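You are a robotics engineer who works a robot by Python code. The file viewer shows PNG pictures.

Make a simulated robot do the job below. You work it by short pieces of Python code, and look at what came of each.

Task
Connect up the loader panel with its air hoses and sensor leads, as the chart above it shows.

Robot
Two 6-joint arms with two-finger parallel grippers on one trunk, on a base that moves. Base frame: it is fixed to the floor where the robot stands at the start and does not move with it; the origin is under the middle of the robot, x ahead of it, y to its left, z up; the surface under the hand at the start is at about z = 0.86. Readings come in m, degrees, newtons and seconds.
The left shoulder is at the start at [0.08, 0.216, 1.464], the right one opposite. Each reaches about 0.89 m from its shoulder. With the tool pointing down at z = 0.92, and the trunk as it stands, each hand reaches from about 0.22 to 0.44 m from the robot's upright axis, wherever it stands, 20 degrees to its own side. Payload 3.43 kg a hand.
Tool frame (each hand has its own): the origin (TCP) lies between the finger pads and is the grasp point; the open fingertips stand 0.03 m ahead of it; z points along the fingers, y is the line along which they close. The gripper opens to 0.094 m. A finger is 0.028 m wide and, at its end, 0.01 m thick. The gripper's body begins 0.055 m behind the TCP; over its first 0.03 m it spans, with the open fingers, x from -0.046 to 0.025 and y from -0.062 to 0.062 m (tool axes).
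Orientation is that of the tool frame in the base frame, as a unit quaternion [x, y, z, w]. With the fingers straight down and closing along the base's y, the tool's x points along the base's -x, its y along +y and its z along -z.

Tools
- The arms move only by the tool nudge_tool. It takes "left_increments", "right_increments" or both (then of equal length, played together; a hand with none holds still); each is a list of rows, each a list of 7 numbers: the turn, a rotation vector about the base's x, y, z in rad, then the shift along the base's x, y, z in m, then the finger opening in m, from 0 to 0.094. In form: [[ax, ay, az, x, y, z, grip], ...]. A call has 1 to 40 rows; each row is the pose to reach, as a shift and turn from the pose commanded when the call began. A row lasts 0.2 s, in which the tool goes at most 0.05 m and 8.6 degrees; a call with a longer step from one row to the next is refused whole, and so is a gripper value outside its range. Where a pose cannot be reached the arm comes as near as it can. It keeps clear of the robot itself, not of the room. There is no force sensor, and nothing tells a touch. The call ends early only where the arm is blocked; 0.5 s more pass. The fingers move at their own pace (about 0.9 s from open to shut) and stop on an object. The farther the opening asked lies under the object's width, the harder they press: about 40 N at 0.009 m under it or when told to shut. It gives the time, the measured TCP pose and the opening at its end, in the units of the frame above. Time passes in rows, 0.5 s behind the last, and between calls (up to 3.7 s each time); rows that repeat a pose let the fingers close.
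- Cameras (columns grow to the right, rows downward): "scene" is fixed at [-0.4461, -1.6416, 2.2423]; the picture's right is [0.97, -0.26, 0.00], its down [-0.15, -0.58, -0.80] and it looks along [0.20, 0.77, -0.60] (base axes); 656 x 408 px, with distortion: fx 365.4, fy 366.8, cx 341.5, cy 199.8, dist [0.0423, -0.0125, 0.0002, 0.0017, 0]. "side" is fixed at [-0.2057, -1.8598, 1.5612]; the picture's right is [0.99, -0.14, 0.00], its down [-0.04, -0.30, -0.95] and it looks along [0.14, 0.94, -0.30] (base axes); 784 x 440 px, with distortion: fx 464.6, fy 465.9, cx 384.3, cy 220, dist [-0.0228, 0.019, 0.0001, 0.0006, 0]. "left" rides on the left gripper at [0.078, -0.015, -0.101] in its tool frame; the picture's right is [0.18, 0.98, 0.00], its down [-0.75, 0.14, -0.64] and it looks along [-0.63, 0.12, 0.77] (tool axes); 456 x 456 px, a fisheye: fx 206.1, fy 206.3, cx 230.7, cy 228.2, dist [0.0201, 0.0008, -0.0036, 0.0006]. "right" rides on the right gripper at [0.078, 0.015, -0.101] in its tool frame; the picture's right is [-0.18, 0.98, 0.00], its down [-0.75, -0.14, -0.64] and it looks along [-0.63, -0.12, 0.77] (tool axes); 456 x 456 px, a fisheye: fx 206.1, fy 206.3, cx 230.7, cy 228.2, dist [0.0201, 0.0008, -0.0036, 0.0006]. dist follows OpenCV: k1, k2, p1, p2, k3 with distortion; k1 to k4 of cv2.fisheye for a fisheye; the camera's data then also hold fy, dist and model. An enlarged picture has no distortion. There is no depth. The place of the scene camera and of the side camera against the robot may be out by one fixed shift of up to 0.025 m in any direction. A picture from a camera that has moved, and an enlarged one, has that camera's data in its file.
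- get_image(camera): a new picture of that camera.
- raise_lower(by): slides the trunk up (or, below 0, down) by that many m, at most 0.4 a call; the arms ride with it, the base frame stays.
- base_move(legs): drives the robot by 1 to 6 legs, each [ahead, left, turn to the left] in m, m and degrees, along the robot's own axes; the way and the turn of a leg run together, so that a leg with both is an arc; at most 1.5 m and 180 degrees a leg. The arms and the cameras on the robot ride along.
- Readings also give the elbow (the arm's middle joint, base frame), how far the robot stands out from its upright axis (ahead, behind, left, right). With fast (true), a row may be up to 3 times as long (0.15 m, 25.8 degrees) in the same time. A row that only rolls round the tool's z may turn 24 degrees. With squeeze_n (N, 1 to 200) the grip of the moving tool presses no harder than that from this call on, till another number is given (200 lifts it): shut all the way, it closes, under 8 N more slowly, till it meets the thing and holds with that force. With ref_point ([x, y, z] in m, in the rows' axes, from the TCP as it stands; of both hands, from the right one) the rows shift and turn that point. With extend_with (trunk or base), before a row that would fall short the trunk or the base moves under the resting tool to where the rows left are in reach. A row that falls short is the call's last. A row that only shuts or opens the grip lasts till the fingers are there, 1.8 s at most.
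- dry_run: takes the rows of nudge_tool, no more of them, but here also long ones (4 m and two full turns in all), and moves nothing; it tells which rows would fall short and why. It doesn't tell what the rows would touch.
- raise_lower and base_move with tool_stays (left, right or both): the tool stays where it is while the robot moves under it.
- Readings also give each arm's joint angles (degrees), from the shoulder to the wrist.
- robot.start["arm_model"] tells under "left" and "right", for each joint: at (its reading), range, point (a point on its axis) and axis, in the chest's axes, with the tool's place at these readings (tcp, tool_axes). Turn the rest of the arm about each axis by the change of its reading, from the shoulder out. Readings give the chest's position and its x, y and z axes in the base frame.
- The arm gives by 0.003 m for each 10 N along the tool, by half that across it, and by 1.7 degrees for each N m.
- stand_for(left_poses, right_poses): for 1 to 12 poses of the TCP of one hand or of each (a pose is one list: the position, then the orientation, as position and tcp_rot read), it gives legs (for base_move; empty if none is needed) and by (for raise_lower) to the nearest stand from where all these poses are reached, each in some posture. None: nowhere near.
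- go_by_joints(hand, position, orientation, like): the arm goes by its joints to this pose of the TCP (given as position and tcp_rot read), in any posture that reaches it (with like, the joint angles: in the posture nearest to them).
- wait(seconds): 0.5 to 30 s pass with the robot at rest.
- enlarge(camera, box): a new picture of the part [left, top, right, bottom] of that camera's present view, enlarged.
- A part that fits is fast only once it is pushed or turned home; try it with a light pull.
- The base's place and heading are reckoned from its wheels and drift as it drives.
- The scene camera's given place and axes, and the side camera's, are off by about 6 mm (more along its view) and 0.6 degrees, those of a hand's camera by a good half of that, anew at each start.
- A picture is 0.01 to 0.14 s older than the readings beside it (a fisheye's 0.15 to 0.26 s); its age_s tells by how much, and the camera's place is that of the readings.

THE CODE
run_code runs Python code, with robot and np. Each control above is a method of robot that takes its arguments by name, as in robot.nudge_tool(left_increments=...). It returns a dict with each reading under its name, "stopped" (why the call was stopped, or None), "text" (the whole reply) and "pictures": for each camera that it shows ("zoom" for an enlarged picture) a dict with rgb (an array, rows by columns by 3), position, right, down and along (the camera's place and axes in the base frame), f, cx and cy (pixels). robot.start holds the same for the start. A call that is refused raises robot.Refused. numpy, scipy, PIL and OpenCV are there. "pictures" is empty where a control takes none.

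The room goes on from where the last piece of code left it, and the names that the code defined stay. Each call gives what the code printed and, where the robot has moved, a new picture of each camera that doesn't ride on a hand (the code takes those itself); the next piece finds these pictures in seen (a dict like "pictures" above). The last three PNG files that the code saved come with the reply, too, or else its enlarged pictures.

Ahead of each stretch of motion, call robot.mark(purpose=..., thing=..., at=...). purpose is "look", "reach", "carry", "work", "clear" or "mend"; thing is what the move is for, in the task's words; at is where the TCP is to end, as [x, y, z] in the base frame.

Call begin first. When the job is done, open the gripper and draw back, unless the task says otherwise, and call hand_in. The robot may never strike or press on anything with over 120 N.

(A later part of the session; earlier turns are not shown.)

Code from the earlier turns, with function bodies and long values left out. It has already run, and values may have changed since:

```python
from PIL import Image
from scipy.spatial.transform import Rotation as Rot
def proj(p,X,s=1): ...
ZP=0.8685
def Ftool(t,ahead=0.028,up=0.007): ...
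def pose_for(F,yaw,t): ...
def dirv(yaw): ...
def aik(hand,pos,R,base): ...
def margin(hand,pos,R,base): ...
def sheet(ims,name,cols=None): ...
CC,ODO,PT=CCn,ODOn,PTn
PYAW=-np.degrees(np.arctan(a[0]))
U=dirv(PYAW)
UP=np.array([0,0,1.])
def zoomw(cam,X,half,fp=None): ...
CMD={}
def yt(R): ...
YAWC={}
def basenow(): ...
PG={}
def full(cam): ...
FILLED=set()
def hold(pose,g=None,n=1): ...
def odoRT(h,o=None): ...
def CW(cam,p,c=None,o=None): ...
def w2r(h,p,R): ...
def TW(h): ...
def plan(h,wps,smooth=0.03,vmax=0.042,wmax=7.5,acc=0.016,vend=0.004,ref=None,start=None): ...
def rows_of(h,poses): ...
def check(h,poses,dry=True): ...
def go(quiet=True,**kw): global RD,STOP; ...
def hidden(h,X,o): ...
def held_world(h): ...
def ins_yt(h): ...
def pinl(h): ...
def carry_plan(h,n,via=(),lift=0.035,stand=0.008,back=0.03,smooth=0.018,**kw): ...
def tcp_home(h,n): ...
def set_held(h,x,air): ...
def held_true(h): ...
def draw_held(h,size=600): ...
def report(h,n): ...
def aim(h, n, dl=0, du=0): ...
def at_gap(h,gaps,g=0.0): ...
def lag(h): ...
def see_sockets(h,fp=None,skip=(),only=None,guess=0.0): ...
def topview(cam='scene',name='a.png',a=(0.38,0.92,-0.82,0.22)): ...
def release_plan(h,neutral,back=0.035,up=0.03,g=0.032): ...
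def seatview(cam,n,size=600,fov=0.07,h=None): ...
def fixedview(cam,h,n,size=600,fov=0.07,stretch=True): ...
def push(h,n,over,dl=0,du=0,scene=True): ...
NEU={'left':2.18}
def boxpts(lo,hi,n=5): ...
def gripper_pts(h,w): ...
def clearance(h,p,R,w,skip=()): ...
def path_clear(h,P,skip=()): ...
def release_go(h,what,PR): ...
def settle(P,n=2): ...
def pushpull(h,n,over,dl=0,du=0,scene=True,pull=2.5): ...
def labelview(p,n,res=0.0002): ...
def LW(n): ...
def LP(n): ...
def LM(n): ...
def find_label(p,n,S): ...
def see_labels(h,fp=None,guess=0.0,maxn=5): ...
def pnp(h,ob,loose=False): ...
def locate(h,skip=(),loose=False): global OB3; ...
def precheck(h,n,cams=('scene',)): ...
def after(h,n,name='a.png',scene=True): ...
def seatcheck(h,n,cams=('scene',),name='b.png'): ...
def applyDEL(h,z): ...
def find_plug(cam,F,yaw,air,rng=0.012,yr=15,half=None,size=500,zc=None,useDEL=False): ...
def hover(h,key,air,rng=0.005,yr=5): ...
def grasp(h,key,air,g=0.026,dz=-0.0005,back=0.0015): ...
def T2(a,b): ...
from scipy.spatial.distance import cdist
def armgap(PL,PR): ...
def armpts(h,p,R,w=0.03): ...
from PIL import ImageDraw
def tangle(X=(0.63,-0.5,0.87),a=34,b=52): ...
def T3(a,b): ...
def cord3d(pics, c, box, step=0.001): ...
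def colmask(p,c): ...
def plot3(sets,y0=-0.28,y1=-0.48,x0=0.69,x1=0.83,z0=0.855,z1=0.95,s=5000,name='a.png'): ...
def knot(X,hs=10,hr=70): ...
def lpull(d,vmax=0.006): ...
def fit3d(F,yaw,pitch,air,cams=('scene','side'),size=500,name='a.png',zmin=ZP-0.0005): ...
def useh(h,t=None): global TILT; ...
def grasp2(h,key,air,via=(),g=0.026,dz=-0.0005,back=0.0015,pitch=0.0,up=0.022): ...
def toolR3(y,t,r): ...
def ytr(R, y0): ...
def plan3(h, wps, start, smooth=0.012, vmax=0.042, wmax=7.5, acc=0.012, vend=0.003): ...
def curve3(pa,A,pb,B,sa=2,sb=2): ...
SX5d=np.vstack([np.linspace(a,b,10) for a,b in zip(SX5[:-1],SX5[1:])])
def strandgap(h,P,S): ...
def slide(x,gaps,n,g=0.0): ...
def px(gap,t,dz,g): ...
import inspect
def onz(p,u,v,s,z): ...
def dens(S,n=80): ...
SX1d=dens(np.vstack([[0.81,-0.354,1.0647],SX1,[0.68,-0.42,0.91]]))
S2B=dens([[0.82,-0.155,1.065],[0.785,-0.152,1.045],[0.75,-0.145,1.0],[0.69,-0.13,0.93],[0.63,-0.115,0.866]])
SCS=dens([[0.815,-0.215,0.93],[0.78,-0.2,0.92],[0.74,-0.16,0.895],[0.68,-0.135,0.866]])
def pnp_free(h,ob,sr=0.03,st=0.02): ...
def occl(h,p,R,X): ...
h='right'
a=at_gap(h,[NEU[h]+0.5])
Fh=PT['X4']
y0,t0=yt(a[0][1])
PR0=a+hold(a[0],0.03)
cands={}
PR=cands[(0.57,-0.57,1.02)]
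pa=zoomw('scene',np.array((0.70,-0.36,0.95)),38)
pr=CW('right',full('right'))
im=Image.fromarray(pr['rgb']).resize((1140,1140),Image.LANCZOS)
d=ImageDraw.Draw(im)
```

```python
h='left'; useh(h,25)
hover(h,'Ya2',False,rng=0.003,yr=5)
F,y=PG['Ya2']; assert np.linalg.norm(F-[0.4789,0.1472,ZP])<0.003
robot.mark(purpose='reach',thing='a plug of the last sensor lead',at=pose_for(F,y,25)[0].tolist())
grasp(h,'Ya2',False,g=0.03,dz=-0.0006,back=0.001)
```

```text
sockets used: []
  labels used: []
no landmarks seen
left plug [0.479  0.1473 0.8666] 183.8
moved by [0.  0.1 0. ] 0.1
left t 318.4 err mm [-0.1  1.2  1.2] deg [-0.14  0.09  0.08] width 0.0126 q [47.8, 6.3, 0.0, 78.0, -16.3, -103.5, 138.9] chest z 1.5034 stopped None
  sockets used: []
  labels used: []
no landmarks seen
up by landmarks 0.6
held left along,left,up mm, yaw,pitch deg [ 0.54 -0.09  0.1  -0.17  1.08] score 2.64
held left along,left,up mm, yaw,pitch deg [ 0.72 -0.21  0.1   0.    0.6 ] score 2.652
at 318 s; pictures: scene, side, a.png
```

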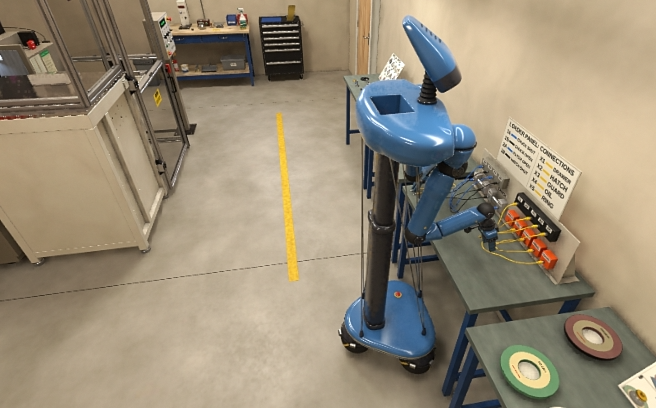

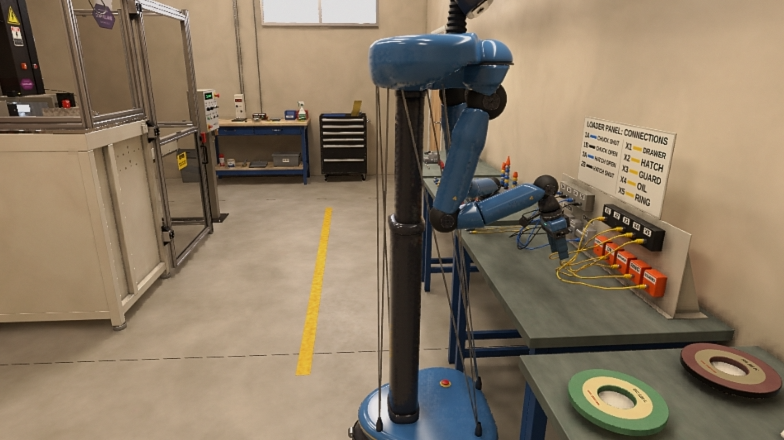

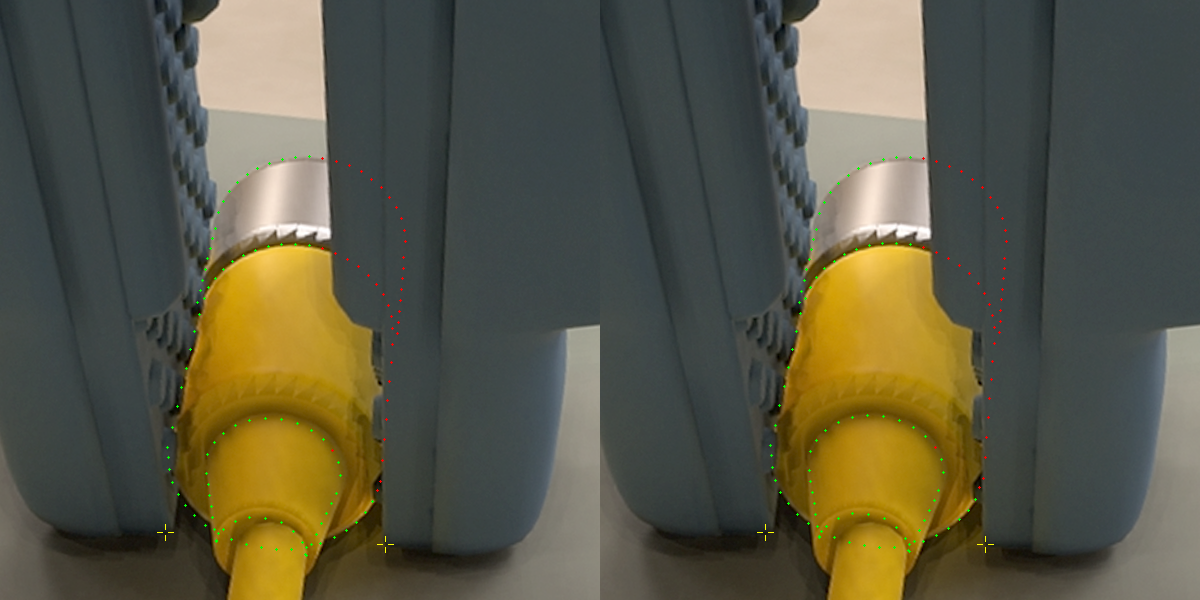

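```python
set_held('left',[1.0,-0.15,-0.2,0,0.6],False)
p0,R0=TW(h); y0,t0=yt(R0); y0+=360*round((YAWC[h]-y0)/360); F0=p0+R0@Ftool(25); yi,ti=ins_yt(h); S=PT['HATCH']; d=pinl(h)+0.008+0.001
ROLL=-30
W=[(F0+[0,0,0.02],y0-2,24,0,0),(np.array([0.485,0.10,0.93]),140,21,0,0),(np.array([0.51,0.02,1.0]),90,22,0,0),(np.array([0.56,-0.10,1.045]),35,25,0,0),(np.array([0.63,-0.23,1.02]),0,25,-8,0),(np.array([0.72,-0.305,0.96]),yi,ti,-27,0),(S-U*(d+0.035),yi,ti,ROLL,0),(S-U*d,yi,ti,ROLL,0)]
P=plan3(h,W,(F0,y0,t0,0,0),smooth=0.018,acc=0.011,vend=0.002)
check(h,P); path_clear(h,P)
print([round(margin(h,*w2r(h,x[0],x[1]),basenow())[0]) for x in P])
for S_ in (SX1d,S2B,SCS): strandgap(h,P,S_)
armgap(P,[TW('right')+(0.05,-4.)])
```

```text
left 35 rows; least joint margin 5.6 at row 21 [-16. -29.   0. 141. -19. -96.  48.]
left hand would fall short: row 26 (row 26: joint 5 at its end (1 is at the shoulder); short by 0.023 m and 292.0 degrees; another posture of the arm reaches the last pose; with extend_with the robot looks for a place from which the rows are in reach)
clear mm: {'low': (np.float64(20.6), 34), 'up': (np.float64(27.3), 34)}
[11, 9, 9, 9, 9, 9, 10, 10, 11, 11, 11, 11, 11, 12, 13, 12, 11, 9, 8, 7, 6, 6, 7, 9, 12, 15, 21, 29, 38, 47, 51, 53, 54, 54, 54]
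strand gap mm [492. 486. 474. 456. 431. 406. 385. 366. 348. 335. 320. 310. 306. 305. 306. 306. 309. 314. 313. 307. 302. 290. 268. 243. 214. 185. 147. 111.  81.  64.  45.
  31.  29.  29.  29.]
strand gap mm [237. 237. 231. 225. 205. 186. 172. 163. 159. 153. 154. 162. 177. 195. 191. 185. 180. 177. 176. 175. 173. 166. 155. 148. 137. 132. 124. 114.  93.  80.  68.
  63.  64.  65.  64.]
strand gap mm [274. 274. 269. 253. 233. 218. 208. 202. 201. 199. 202. 211. 224. 237. 231. 224. 219. 216. 215. 215. 216. 211. 202. 194. 185. 178. 157. 132. 115. 100.  82.
  68.  59.  55.  54.]
least gap between arms mm 228 at row 28
at 318 s; pictures: scene, side
```

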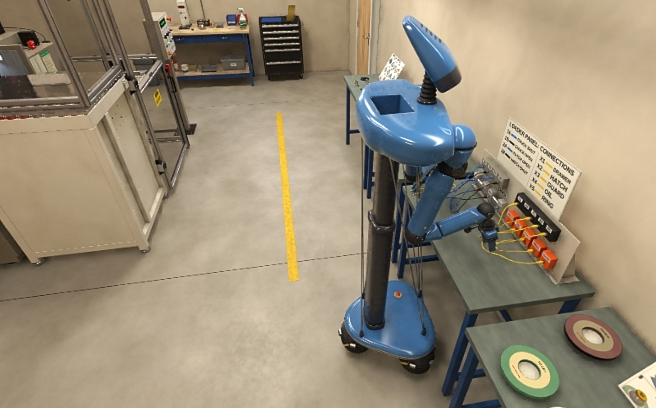

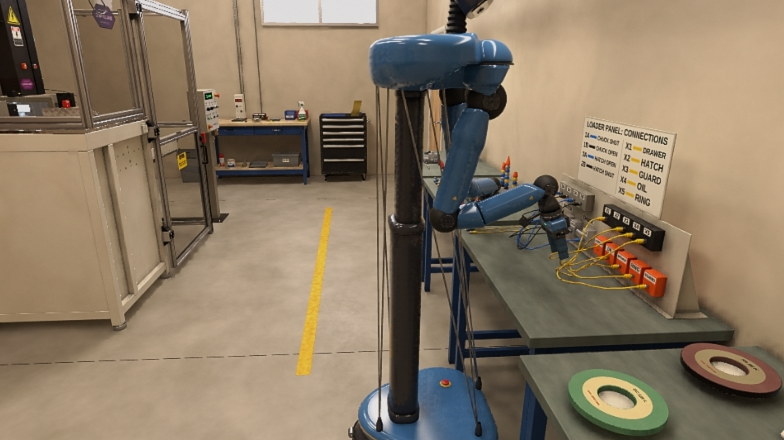

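```python
print(np.round(np.array(rows_of(h,P))[20:30],3))
```

```text
[[-0.005 -0.002 -2.514  0.028 -0.257  0.175  0.   ]
 [ 0.005 -0.015 -2.644  0.035 -0.274  0.177  0.   ]
 [ 0.014 -0.055 -2.771  0.048 -0.297  0.172  0.   ]
 [ 0.019 -0.099 -2.898  0.061 -0.32   0.167  0.   ]
 [ 0.019 -0.148 -3.024  0.075 -0.343  0.161  0.   ]
 [-0.013  0.202  3.122  0.09  -0.366  0.156  0.   ]
 [-0.006  0.332  3.041  0.117 -0.39   0.139  0.   ]
 [ 0.     0.493  2.995  0.147 -0.411  0.119  0.   ]
 [ 0.01   0.647  2.943  0.178 -0.432  0.099  0.   ]
 [ 0.014  0.724  2.917  0.21  -0.445  0.082  0.   ]]
at 318 s; pictures: none, as the robot has not moved
```

```python
def rows_of(h,poses):
    p0,R0=CMD[h]; rows=[]; last=np.zeros(3)
    for x in poses:
        p,R=w2r(h,x[0],x[1]); v=Rot.from_matrix(R@R0.T).as_rotvec(); n=np.linalg.norm(v)
        if n>1:
            w=v*(1-2*np.pi/n)
            if np.linalg.norm(w-last)<np.linalg.norm(v-last): v=w
        last=v; rows.append([float(a) for a in np.r_[v,p-p0,x[2]]])
    return rows
W=[(F0+[0,0,0.02],y0-2,24,0,0),(np.array([0.49,0.10,0.93]),140,21,0,0),(np.array([0.525,0.02,1.0]),90,21,0,0),(np.array([0.58,-0.10,1.04]),35,23,0,0),(np.array([0.64,-0.225,1.015]),0,25,-8,0),(np.array([0.725,-0.305,0.958]),yi,ti,-27,0),(S-U*(d+0.035),yi,ti,ROLL,0),(S-U*d,yi,ti,ROLL,0)]
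P=plan3(h,W,(F0,y0,t0,0,0),smooth=0.018,acc=0.011,vend=0.002)
check(h,settle(P,2)); path_clear(h,P)
print([round(margin(h,*w2r(h,x[0],x[1]),basenow())[0]) for x in P])
for S_ in (SX1d,S2B,SCS): strandgap(h,P,S_)
rw=np.array(rows_of(h,P)); print(np.round(np.degrees(np.linalg.norm(np.diff(rw[:,:3],axis=0),axis=1)),1))
```

```text
left 37 rows; least joint margin 8.1 at row 21 [-12. -25.   0. 139. -17. -98.  45.]
every row is in reach
clear mm: {'low': (np.float64(20.6), 34), 'up': (np.float64(27.3), 34)}
[11, 9, 9, 9, 9, 9, 10, 10, 10, 10, 10, 10, 11, 11, 11, 12, 13, 11, 10, 9, 8, 8, 9, 11, 13, 16, 22, 29, 38, 47, 51, 53, 54, 54, 54]
strand gap mm [492. 486. 474. 456. 430. 405. 384. 364. 346. 332. 317. 305. 299. 298. 297. 296. 297. 301. 302. 294. 288. 277. 258. 238. 212. 185. 149. 113.  83.  65.  45.
  31.  29.  29.  29.]
strand gap mm [237. 237. 231. 224. 205. 185. 171. 161. 156. 149. 148. 155. 168. 185. 183. 175. 169. 165. 162. 160. 156. 149. 139. 133. 124. 120. 115. 110.  90.  79.  67.
  63.  64.  65.  64.]
strand gap mm [274. 274. 269. 253. 233. 218. 207. 200. 198. 197. 199. 207. 219. 228. 222. 214. 208. 204. 202. 201. 201. 199. 191. 184. 175. 168. 151. 127. 111.  98.  82.
  67.  59.  55.  54.]
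[ 3.3  5.2  7.1  7.5  7.5  7.5  7.5  7.5  7.5  7.5  7.5  7.5  7.5  7.5  7.5  7.5  7.5  7.5  7.5  7.5  7.5  7.6  7.6  7.6  7.7  8.6 10.4 10.3  5.8  2.1  1.2
  0.4  0.1  0. ]
at 318 s; pictures: scene, side
```

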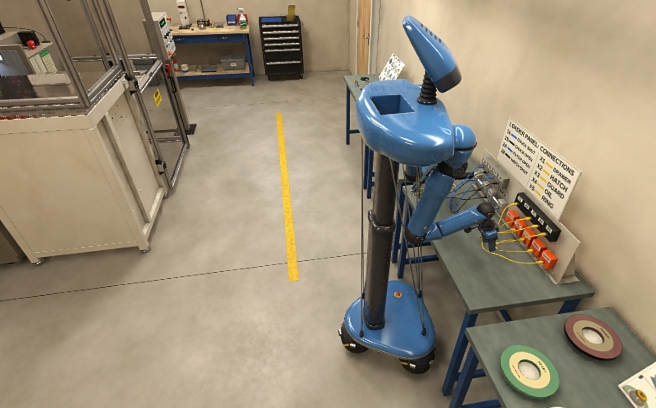

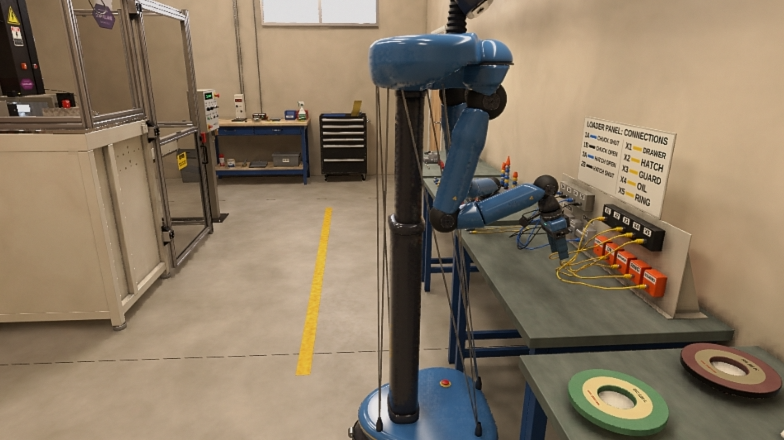

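```python
robot.mark(purpose='carry',thing='last sensor lead to the HATCH sensor',at=(P[-1][0]+U*d).tolist())
go(left=settle(P,2))
precheck('left','HATCH',('scene','side'))
Image.fromarray(zoomw('side',np.array((0.64,-0.12,0.92)),52)['rgb']).resize((1568,886),Image.LANCZOS).save('b.png')
```

```text
left t 325.9 err mm [-0.2  2.3  0.3] deg [ 0.22  0.15 -0.11] width 0.0125 q [-9.4, 11.2, 0.0, 78.2, 25.9, -60.8, 9.0] chest z 1.5034 stopped None
reading minus command along,left,up [-0.3  2.2  0.3]
  sockets used: ['X2']
  labels used: ['OIL', 'DRAWER', 'CO', 'RING']
pnp deg [ 0.05  0.15 -0.22] mm along,left,up [-0.67  1.47 -0.94] res [0.5 0.7 0.7 0.2 0.6]
tip vs HATCH along,left,up mm [-8.79  1.21 -0.98] axis yaw,pitch [-0.22 -0.16]
at 326 s; pictures: scene, side, a.png, b.png
```

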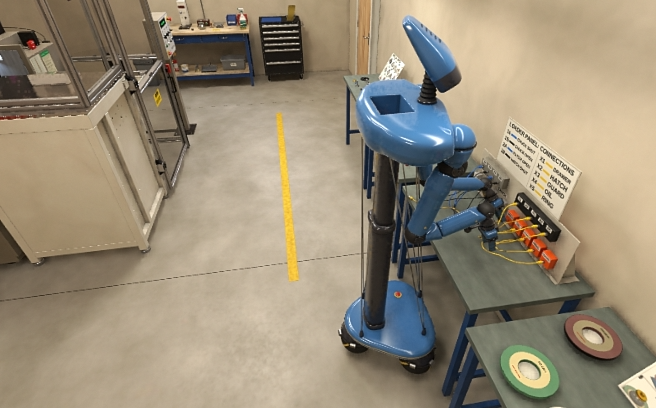

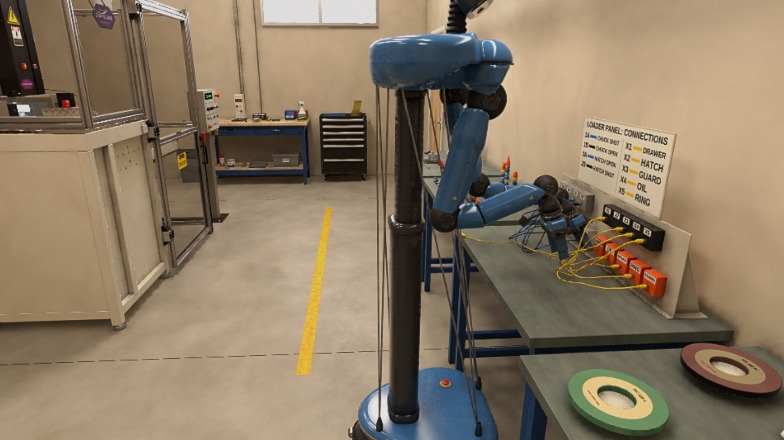

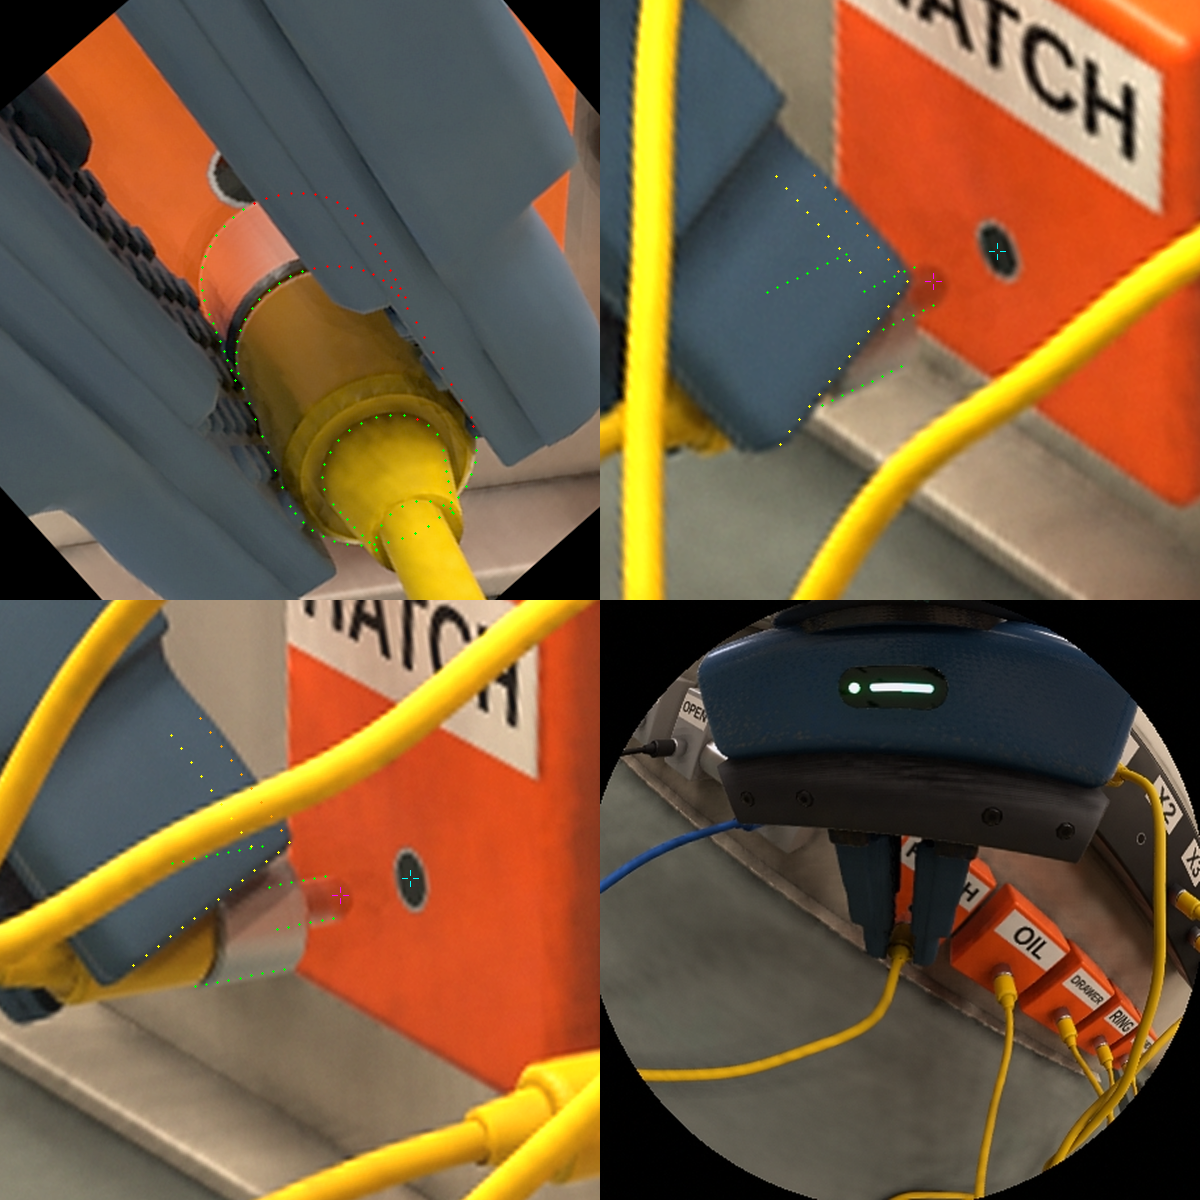

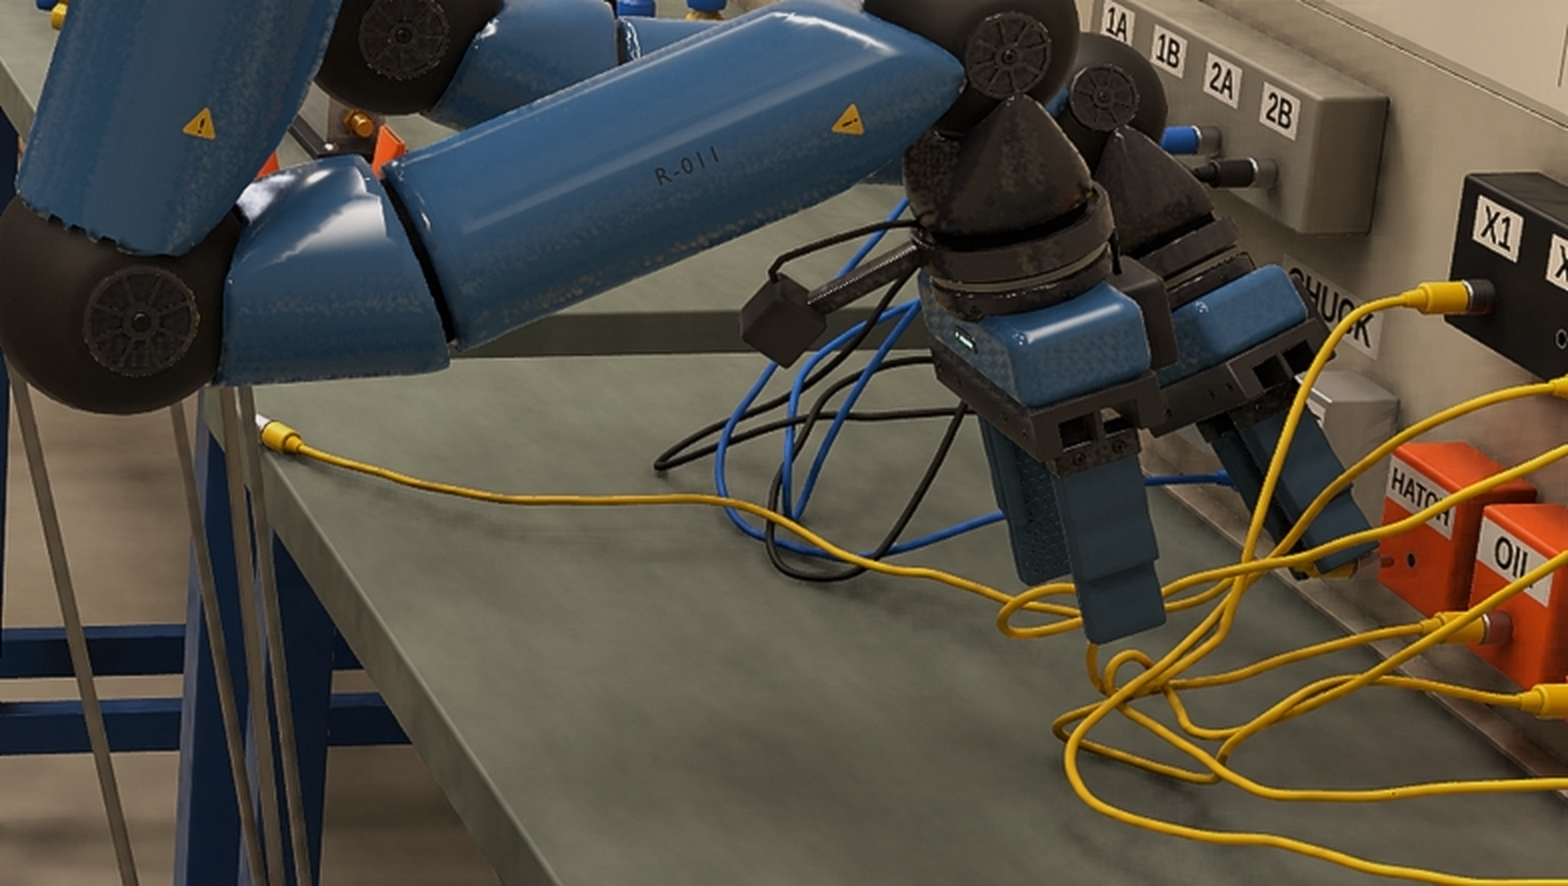

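```python
robot.mark(purpose='work',thing='press the plug home in the HATCH sensor and pull-test it',at=(P[-1][0]+U*d).tolist())
pushpull('left','HATCH',6.5,du=0.15,scene=('scene','side'),pull=2.4)
Image.fromarray(zoomw('side',np.array((0.5,0.02,0.88)),30)['rgb']).resize((1568,886),Image.LANCZOS).save('b.png')
Image.fromarray(zoomw('scene',np.array((0.5,0.02,0.88)),22)['rgb']).resize((1312,824),Image.LANCZOS).save('c.png')
```

```text
left t 328.8 err mm [ 2.2  2.2 -1.8] deg [ 0.23 -0.03  0.25] width 0.0125 q [-9.5, 13.6, 0.0, 75.2, 25.5, -59.5, 9.4] chest z 1.5026 stopped None
reading minus command along,left,up [ 2.   2.4 -1.8]
  sockets used: ['X2']
  labels used: ['OIL', 'DRAWER', 'RING']
pnp deg [0.12 0.07 0.09] mm along,left,up [ 2.33  1.46 -0.7 ] res [0.8 0.8 0.3 0.8]
tip vs HATCH along,left,up mm [8.92 0.3  0.47] axis yaw,pitch [0.31 0.08]
gap of ferrule mm 0.08
at 329 s; pictures: scene, side, a.png, b.png, c.png
```

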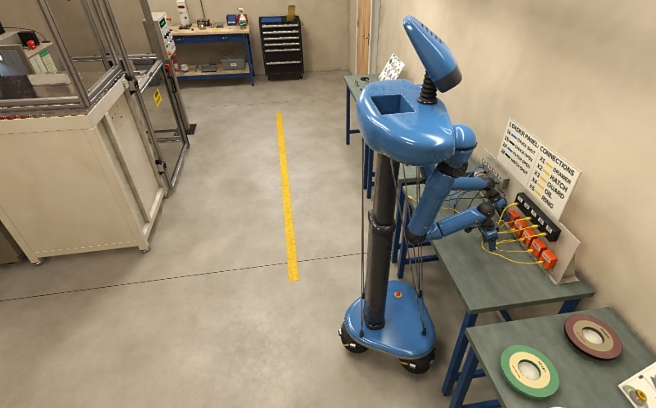

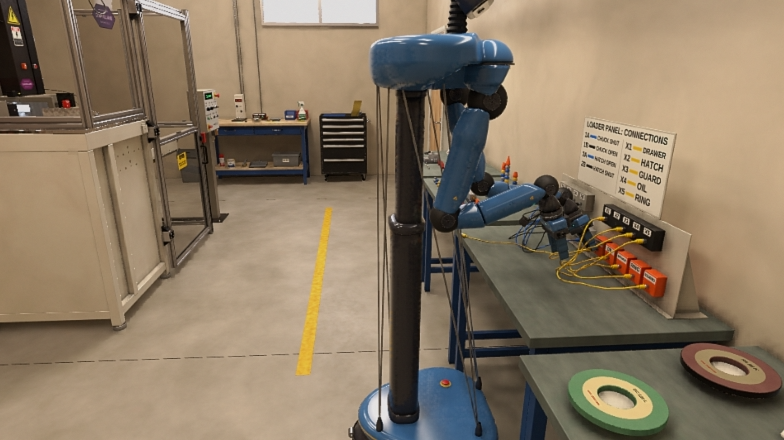

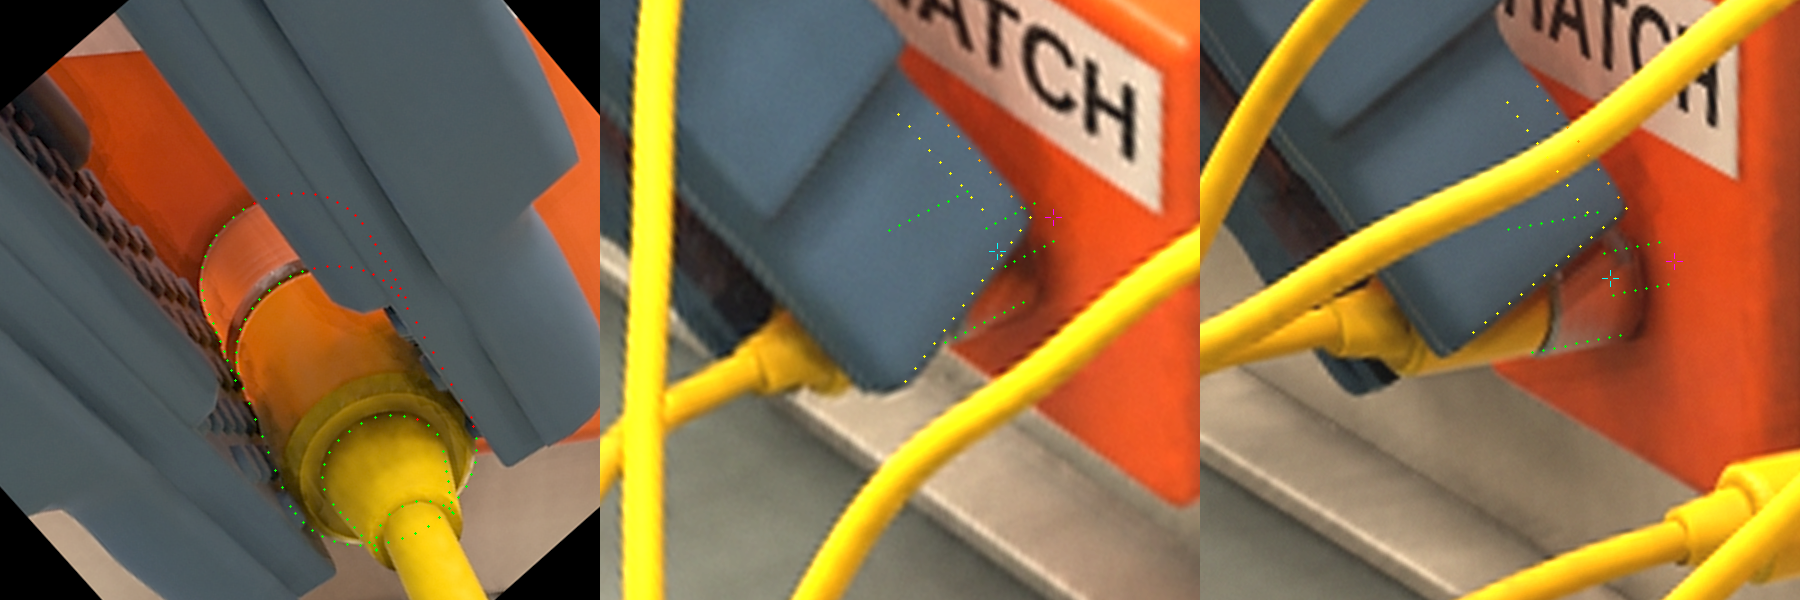

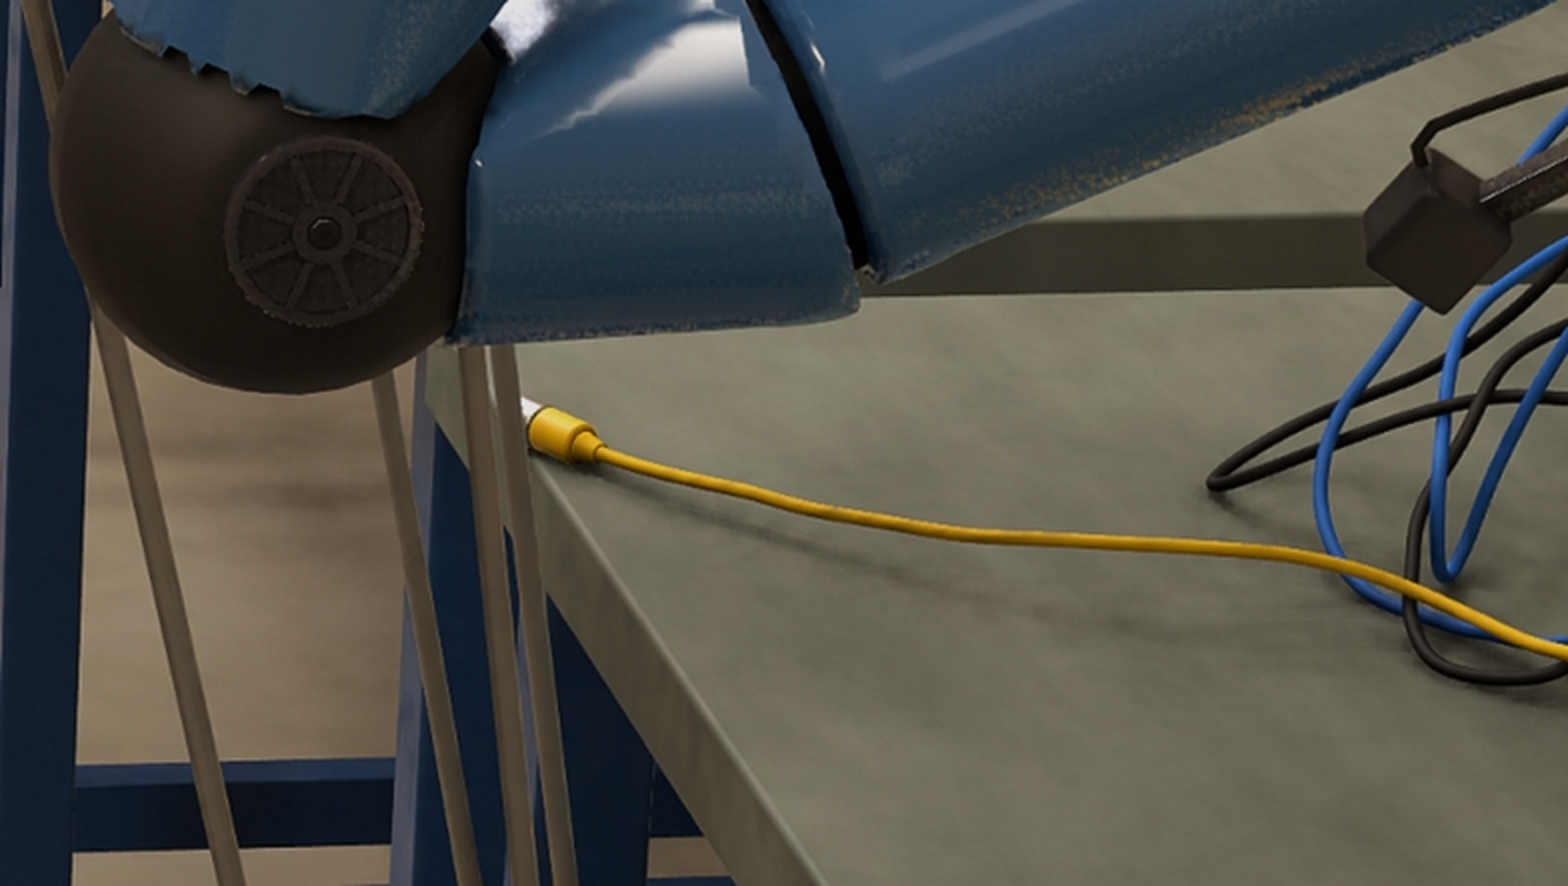

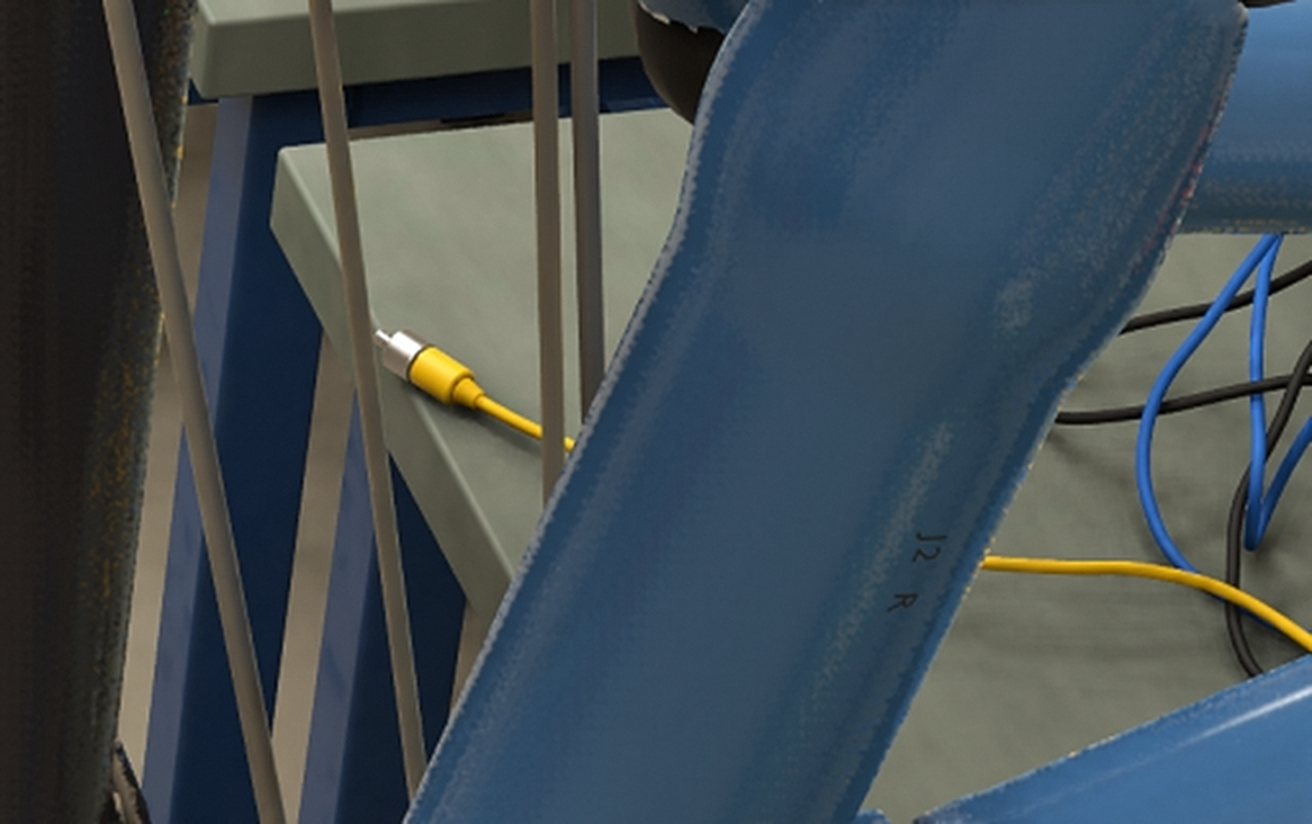

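```python
FILLED.add('HATCH')
pa=zoomw('scene',np.array((0.5,0.02,0.88)),22); s=1312/pa['rgb'].shape[1]
F0=onz(pa,393,348,s,ZP); F1=onz(pa,478,399,s,ZP); y0=np.degrees(np.arctan2(*(F0-F1)[1::-1])); print(F0,y0)
print('edge',onz(pa,377,340,s,0.86),onz(pa,505,585,s,0.86))
F,y,im=find_plug('scene',F0,y0,False,rng=0.006,yr=10)
G,y3,pt=fit3d(F,y,0,False,name='a.png')
for t in (25,20,15):
    p,R=pose_for(F,y,t); print(t,margin(h,*w2r(h,p,R),basenow())); p,R=pose_for(F+UP*0.028,y,t); print(t,margin(h,*w2r(h,p,R),basenow()))
```

```text
[0.4356 0.0884 0.8666] 116.00379641860518
edge [0.4363 0.1023 0.86  ] [ 0.4248 -0.0346  0.86  ]
scene plug [0.4366 0.0877 0.8666] 115.2
plug [0.4374 0.0877 0.8661] yaw 112.9 pitch -1.4 tail z 0.8668
25 (np.float64(33.64422349816934), array([ 33.7345, -24.0569,   0.    , 106.6031, -25.2246, -81.3558,  89.11  ]))
25 (np.float64(29.306248637017347), array([ 33.7345, -24.9566,   0.    , 112.2929, -24.9938, -85.6938,  87.0648]))
20 (np.float64(34.230943394570986), array([ 39.3231, -23.926 ,   0.    , 107.7576, -19.9483, -80.7691,  82.6328]))
20 (np.float64(29.708675293462306), array([ 39.3231, -24.7295,   0.    , 113.3686, -19.7486, -85.2913,  80.9887]))
15 (np.float64(33.89839198882676), array([ 44.8643, -23.4097,   0.    , 108.3425, -14.6143, -81.1016,  76.1784]))
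15 (np.float64(29.22314704104437), array([ 44.8643, -24.1291,   0.    , 113.8917, -14.4747, -85.7769,  74.9578]))
at 329 s; pictures: a.png
```

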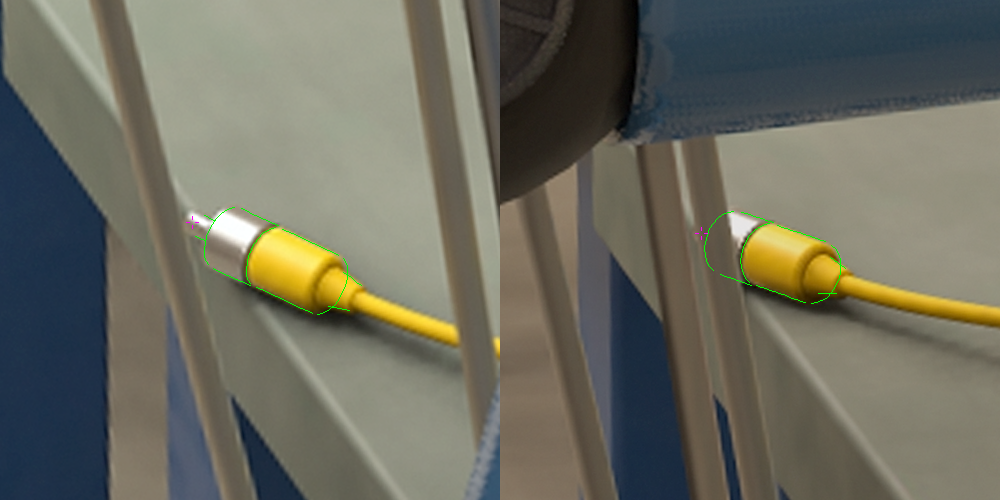

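```python
PG['Ya1']=(np.array([0.437,0.0877,ZP]),114.0); F,y=PG['Ya1']
a=at_gap(h,[NEU[h]+0.5]); PR=a+hold(a[0],0.03)
Fa=a[0][0]+a[0][1]@Ftool(25); upr=Rot.from_rotvec(dirv(yi)*np.radians(ROLL)).as_matrix()@UP; print(upr)
print('start mismatch deg',np.degrees(Rot.from_matrix(a[0][1]@toolR3(yi,ti,ROLL).T).as_rotvec()))
W=[(Fa-U*0.04+upr*0.026,yi,ti,ROLL,0.03),(np.array([0.70,-0.26,0.99]),2,25,-20,0.03),(np.array([0.575,-0.13,1.0]),50,24,0,0.03),(np.array([0.475,0.02,0.94]),103,25,0,0.03),(F+UP*0.028,y,25,0,0.03)]
PR+=plan3(h,W,(Fa,yi,ti,ROLL,0.03),smooth=0.013,acc=0.012,vend=0.003)
check(h,settle(PR,2)); path_clear(h,PR)
for S_ in (SX1d,S2B,SCS): strandgap(h,PR,S_)
armgap(PR,[TW('right')+(0.05,-4.)])
```

```text
[0.0362 0.4987 0.866 ]
start mismatch deg [-0.0113 -0.1552  0.2205]
left 29 rows; least joint margin 13.5 at row 15 [ -21.  -23.    0.  129.  -25. -102.   78.]
left hand would fall short: row 24, 25, 26, 27, 28, 29 (row 24: the arm would meet the robot's body; short by 0.018 m and 2.0 degrees; no clear posture reaches the last pose from here; it does with the base 0.0 m ahead and 0.1 to the left; it does with the tool turned by [-6.0, 12.0, 6.0] degrees about the base axes; with extend_with the robot looks for a place from which the rows are in reach)
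clear mm: {'low': (np.float64(4.1), 1), 'up': (np.float64(11.5), 0), 'HATCH': (np.float64(-1.9), 0)}
strand gap mm [ 27.  27.  27.  29.  42.  60.  82. 110. 132. 155. 176. 198. 215. 228. 241. 255. 260. 262. 266. 271. 280. 293. 315. 336. 353. 364. 370.]
strand gap mm [ 61.  61.  62.  56.  52.  64.  78.  95.  93.  93.  99. 109. 114. 118. 123. 125. 128. 131. 136. 145. 159. 158. 148. 144. 144. 146. 147.]
strand gap mm [ 52.  52.  56.  66.  68.  79.  92. 114. 125. 135. 142. 151. 157. 160. 164. 164. 165. 170. 179. 191. 204. 194. 186. 184. 186. 189. 191.]
least gap between arms mm 219 at row 12
at 329 s; pictures: scene, side
```

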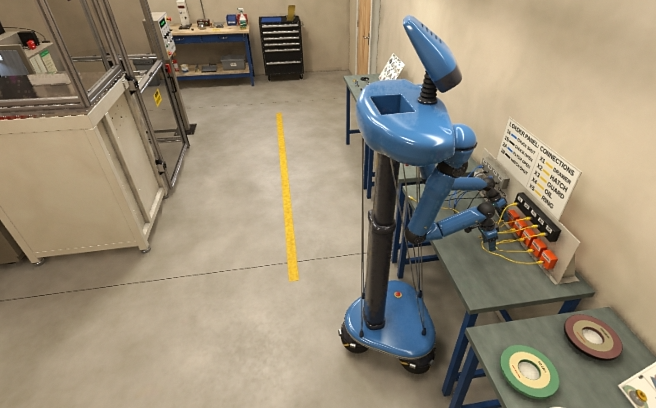

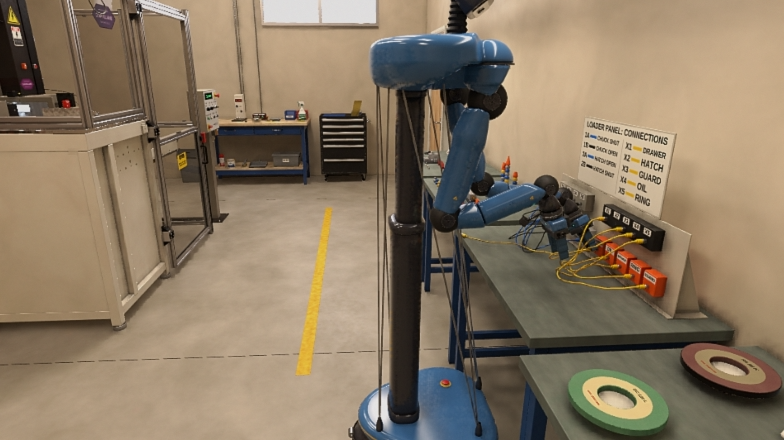

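```python
import types
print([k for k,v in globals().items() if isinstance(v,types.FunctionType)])
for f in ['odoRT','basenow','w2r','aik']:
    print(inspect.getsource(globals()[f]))
print(ODO if 'ODO' in globals() else None)
for t in (25,18):
    ps=[]
    for G in (F,F+UP*0.028):
        p,R=w2r(h,*pose_for(G,y,t)); ps.append(np.r_[p,Rot.from_matrix(R).as_quat()].tolist())
    p,R=w2r(h,*pose_for(PT['X2'],PYAW,t)); ps.append(np.r_[p,Rot.from_matrix(R).as_quat()].tolist())
    print(t,robot.stand_for(left_poses=ps)['text'])
```

```text
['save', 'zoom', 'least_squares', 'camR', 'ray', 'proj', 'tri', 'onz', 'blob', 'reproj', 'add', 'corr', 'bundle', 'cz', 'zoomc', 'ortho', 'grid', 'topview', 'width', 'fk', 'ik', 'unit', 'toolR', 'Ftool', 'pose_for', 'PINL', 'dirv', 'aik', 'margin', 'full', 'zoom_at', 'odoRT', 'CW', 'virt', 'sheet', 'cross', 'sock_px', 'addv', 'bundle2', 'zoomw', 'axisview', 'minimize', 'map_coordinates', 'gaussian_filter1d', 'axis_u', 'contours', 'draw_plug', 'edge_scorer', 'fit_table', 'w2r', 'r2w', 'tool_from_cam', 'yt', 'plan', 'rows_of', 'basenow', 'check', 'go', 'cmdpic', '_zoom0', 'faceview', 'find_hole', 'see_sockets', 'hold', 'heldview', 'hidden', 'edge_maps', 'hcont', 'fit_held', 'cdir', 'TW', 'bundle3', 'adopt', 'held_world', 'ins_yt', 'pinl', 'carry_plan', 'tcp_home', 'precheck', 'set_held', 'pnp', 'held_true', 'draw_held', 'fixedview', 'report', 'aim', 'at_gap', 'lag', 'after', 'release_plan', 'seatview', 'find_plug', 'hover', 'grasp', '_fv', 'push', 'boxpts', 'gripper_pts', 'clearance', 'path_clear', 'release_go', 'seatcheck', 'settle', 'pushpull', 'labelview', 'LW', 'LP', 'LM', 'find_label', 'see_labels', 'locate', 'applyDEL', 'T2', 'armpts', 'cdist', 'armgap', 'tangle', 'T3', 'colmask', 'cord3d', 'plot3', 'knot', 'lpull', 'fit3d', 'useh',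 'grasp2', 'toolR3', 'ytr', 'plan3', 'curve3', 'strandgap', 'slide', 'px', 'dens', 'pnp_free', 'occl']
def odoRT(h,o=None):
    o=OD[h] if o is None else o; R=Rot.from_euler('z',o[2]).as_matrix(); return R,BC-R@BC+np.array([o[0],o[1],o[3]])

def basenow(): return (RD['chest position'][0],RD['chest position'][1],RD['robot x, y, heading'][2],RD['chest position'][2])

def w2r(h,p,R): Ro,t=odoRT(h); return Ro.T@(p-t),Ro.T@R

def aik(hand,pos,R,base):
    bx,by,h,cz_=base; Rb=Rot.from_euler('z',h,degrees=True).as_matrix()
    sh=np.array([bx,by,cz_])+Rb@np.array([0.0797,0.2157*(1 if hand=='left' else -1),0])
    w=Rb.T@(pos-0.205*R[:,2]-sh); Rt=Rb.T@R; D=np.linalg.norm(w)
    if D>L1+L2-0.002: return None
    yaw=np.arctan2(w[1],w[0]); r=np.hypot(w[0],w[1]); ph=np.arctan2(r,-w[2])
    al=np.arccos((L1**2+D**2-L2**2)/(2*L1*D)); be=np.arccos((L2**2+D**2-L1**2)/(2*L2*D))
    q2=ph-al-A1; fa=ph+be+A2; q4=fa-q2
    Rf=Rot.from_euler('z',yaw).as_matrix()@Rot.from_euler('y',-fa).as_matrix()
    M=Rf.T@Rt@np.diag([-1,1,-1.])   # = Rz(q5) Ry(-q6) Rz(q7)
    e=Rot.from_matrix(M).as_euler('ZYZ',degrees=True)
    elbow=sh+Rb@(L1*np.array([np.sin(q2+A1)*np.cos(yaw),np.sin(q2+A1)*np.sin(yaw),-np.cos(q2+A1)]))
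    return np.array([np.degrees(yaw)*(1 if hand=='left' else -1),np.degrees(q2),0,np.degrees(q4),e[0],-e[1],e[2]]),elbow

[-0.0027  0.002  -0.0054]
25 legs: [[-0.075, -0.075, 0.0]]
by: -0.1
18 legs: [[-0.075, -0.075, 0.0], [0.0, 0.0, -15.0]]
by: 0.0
at 329 s; pictures: scene, side
```

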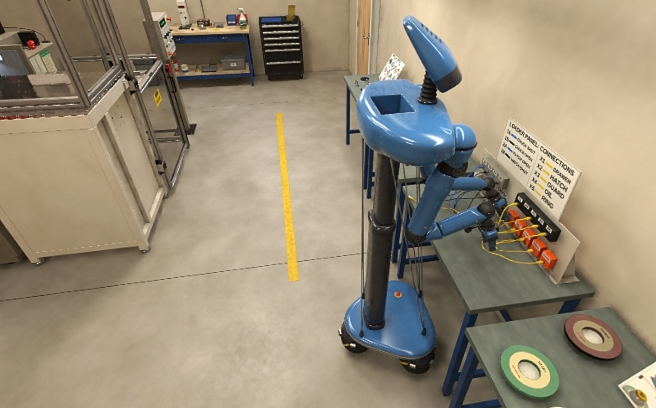

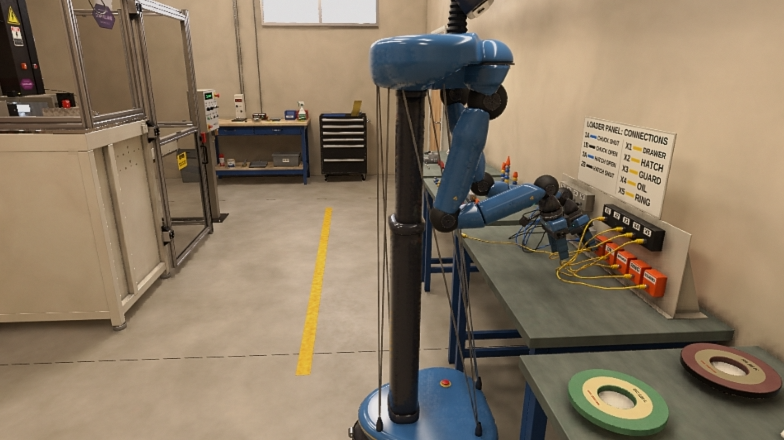

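```python
mid=pose_for((0.575,-0.13,1.0),50,24)+(0.03,50)
def tryp(t,dx,dy=0):
    off=np.array([dx,dy,0]); ps=[pose_for((0.70,-0.26,0.99),2,25)+(0.03,2),mid]+[pose_for(G+off,y,t)+(0.03,y) for G in (F+UP*0.06,F+UP*0.028,F)]
    r=robot.dry_run(left_increments=rows_of(h,ps))['text']; s=[aik(h,*w2r(h,x[0],x[1]),basenow()) for x in ps[2:]]
    print(t,dx,dy,np.round(s[0][0]),np.round(s[0][1],3),r[:130])
for t in (25,30,35,40,45): tryp(t,0)
for dx in (0.02,0.035,0.05,0.065,0.08): tryp(25,dx)
```

```text
25 0 0 [ 34. -26.   0. 119. -25. -90.  84.] [ 0.208 -0.177  1.16 ] left hand would fall short: row 3, 4, 5 (row 3: the arm would meet the robot's body; short by 0.061 m and 15.0 degrees; no clear p
30 0 0 [ 28. -26.   0. 117. -30. -91.  89.] [ 0.202 -0.166  1.16 ] left hand would fall short: row 3, 4, 5 (row 3: the arm would meet the robot's body; short by 0.04 m and 10.0 degrees; no clear po
35 0 0 [ 23. -26.   0. 115. -35. -93.  95.] [ 0.2   -0.155  1.16 ] left hand would fall short: row 3, 4, 5 (row 3: the arm would meet the robot's body; short by 0.015 m and 4.0 degrees; no clear po
40 0 0 [ 18. -25.   0. 113. -39. -95.  99.] [ 0.2   -0.144  1.158] every row is in reach
45 0 0 [ 13. -24.   0. 110. -44. -97. 104.] [ 0.203 -0.134  1.157] every row is in reach
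25 0.02 0 [ 31. -23.   0. 117. -25. -92.  86.] [ 0.22  -0.164  1.154] left hand would fall short: row 3, 4, 5 (row 3: the arm would meet the robot's body; short by 0.047 m and 12.0 degrees; no clear p
25 0.035 0 [ 29. -21.   0. 115. -25. -94.  87.] [ 0.231 -0.155  1.151] left hand would fall short: row 3, 4, 5 (row 3: the arm would meet the robot's body; short by 0.031 m and 9.0 degrees; no clear po
25 0.05 0 [ 28. -19.   0. 114. -25. -95.  88.] [ 0.242 -0.148  1.147] every row is in reach
25 0.065 0 [ 26. -16.   0. 112. -25. -96.  89.] [ 0.254 -0.14   1.144] every row is in reach
25 0.08 0 [ 25. -14.   0. 110. -25. -97.  90.] [ 0.267 -0.134  1.142] every row is in reach
at 329 s; pictures: scene, side
```

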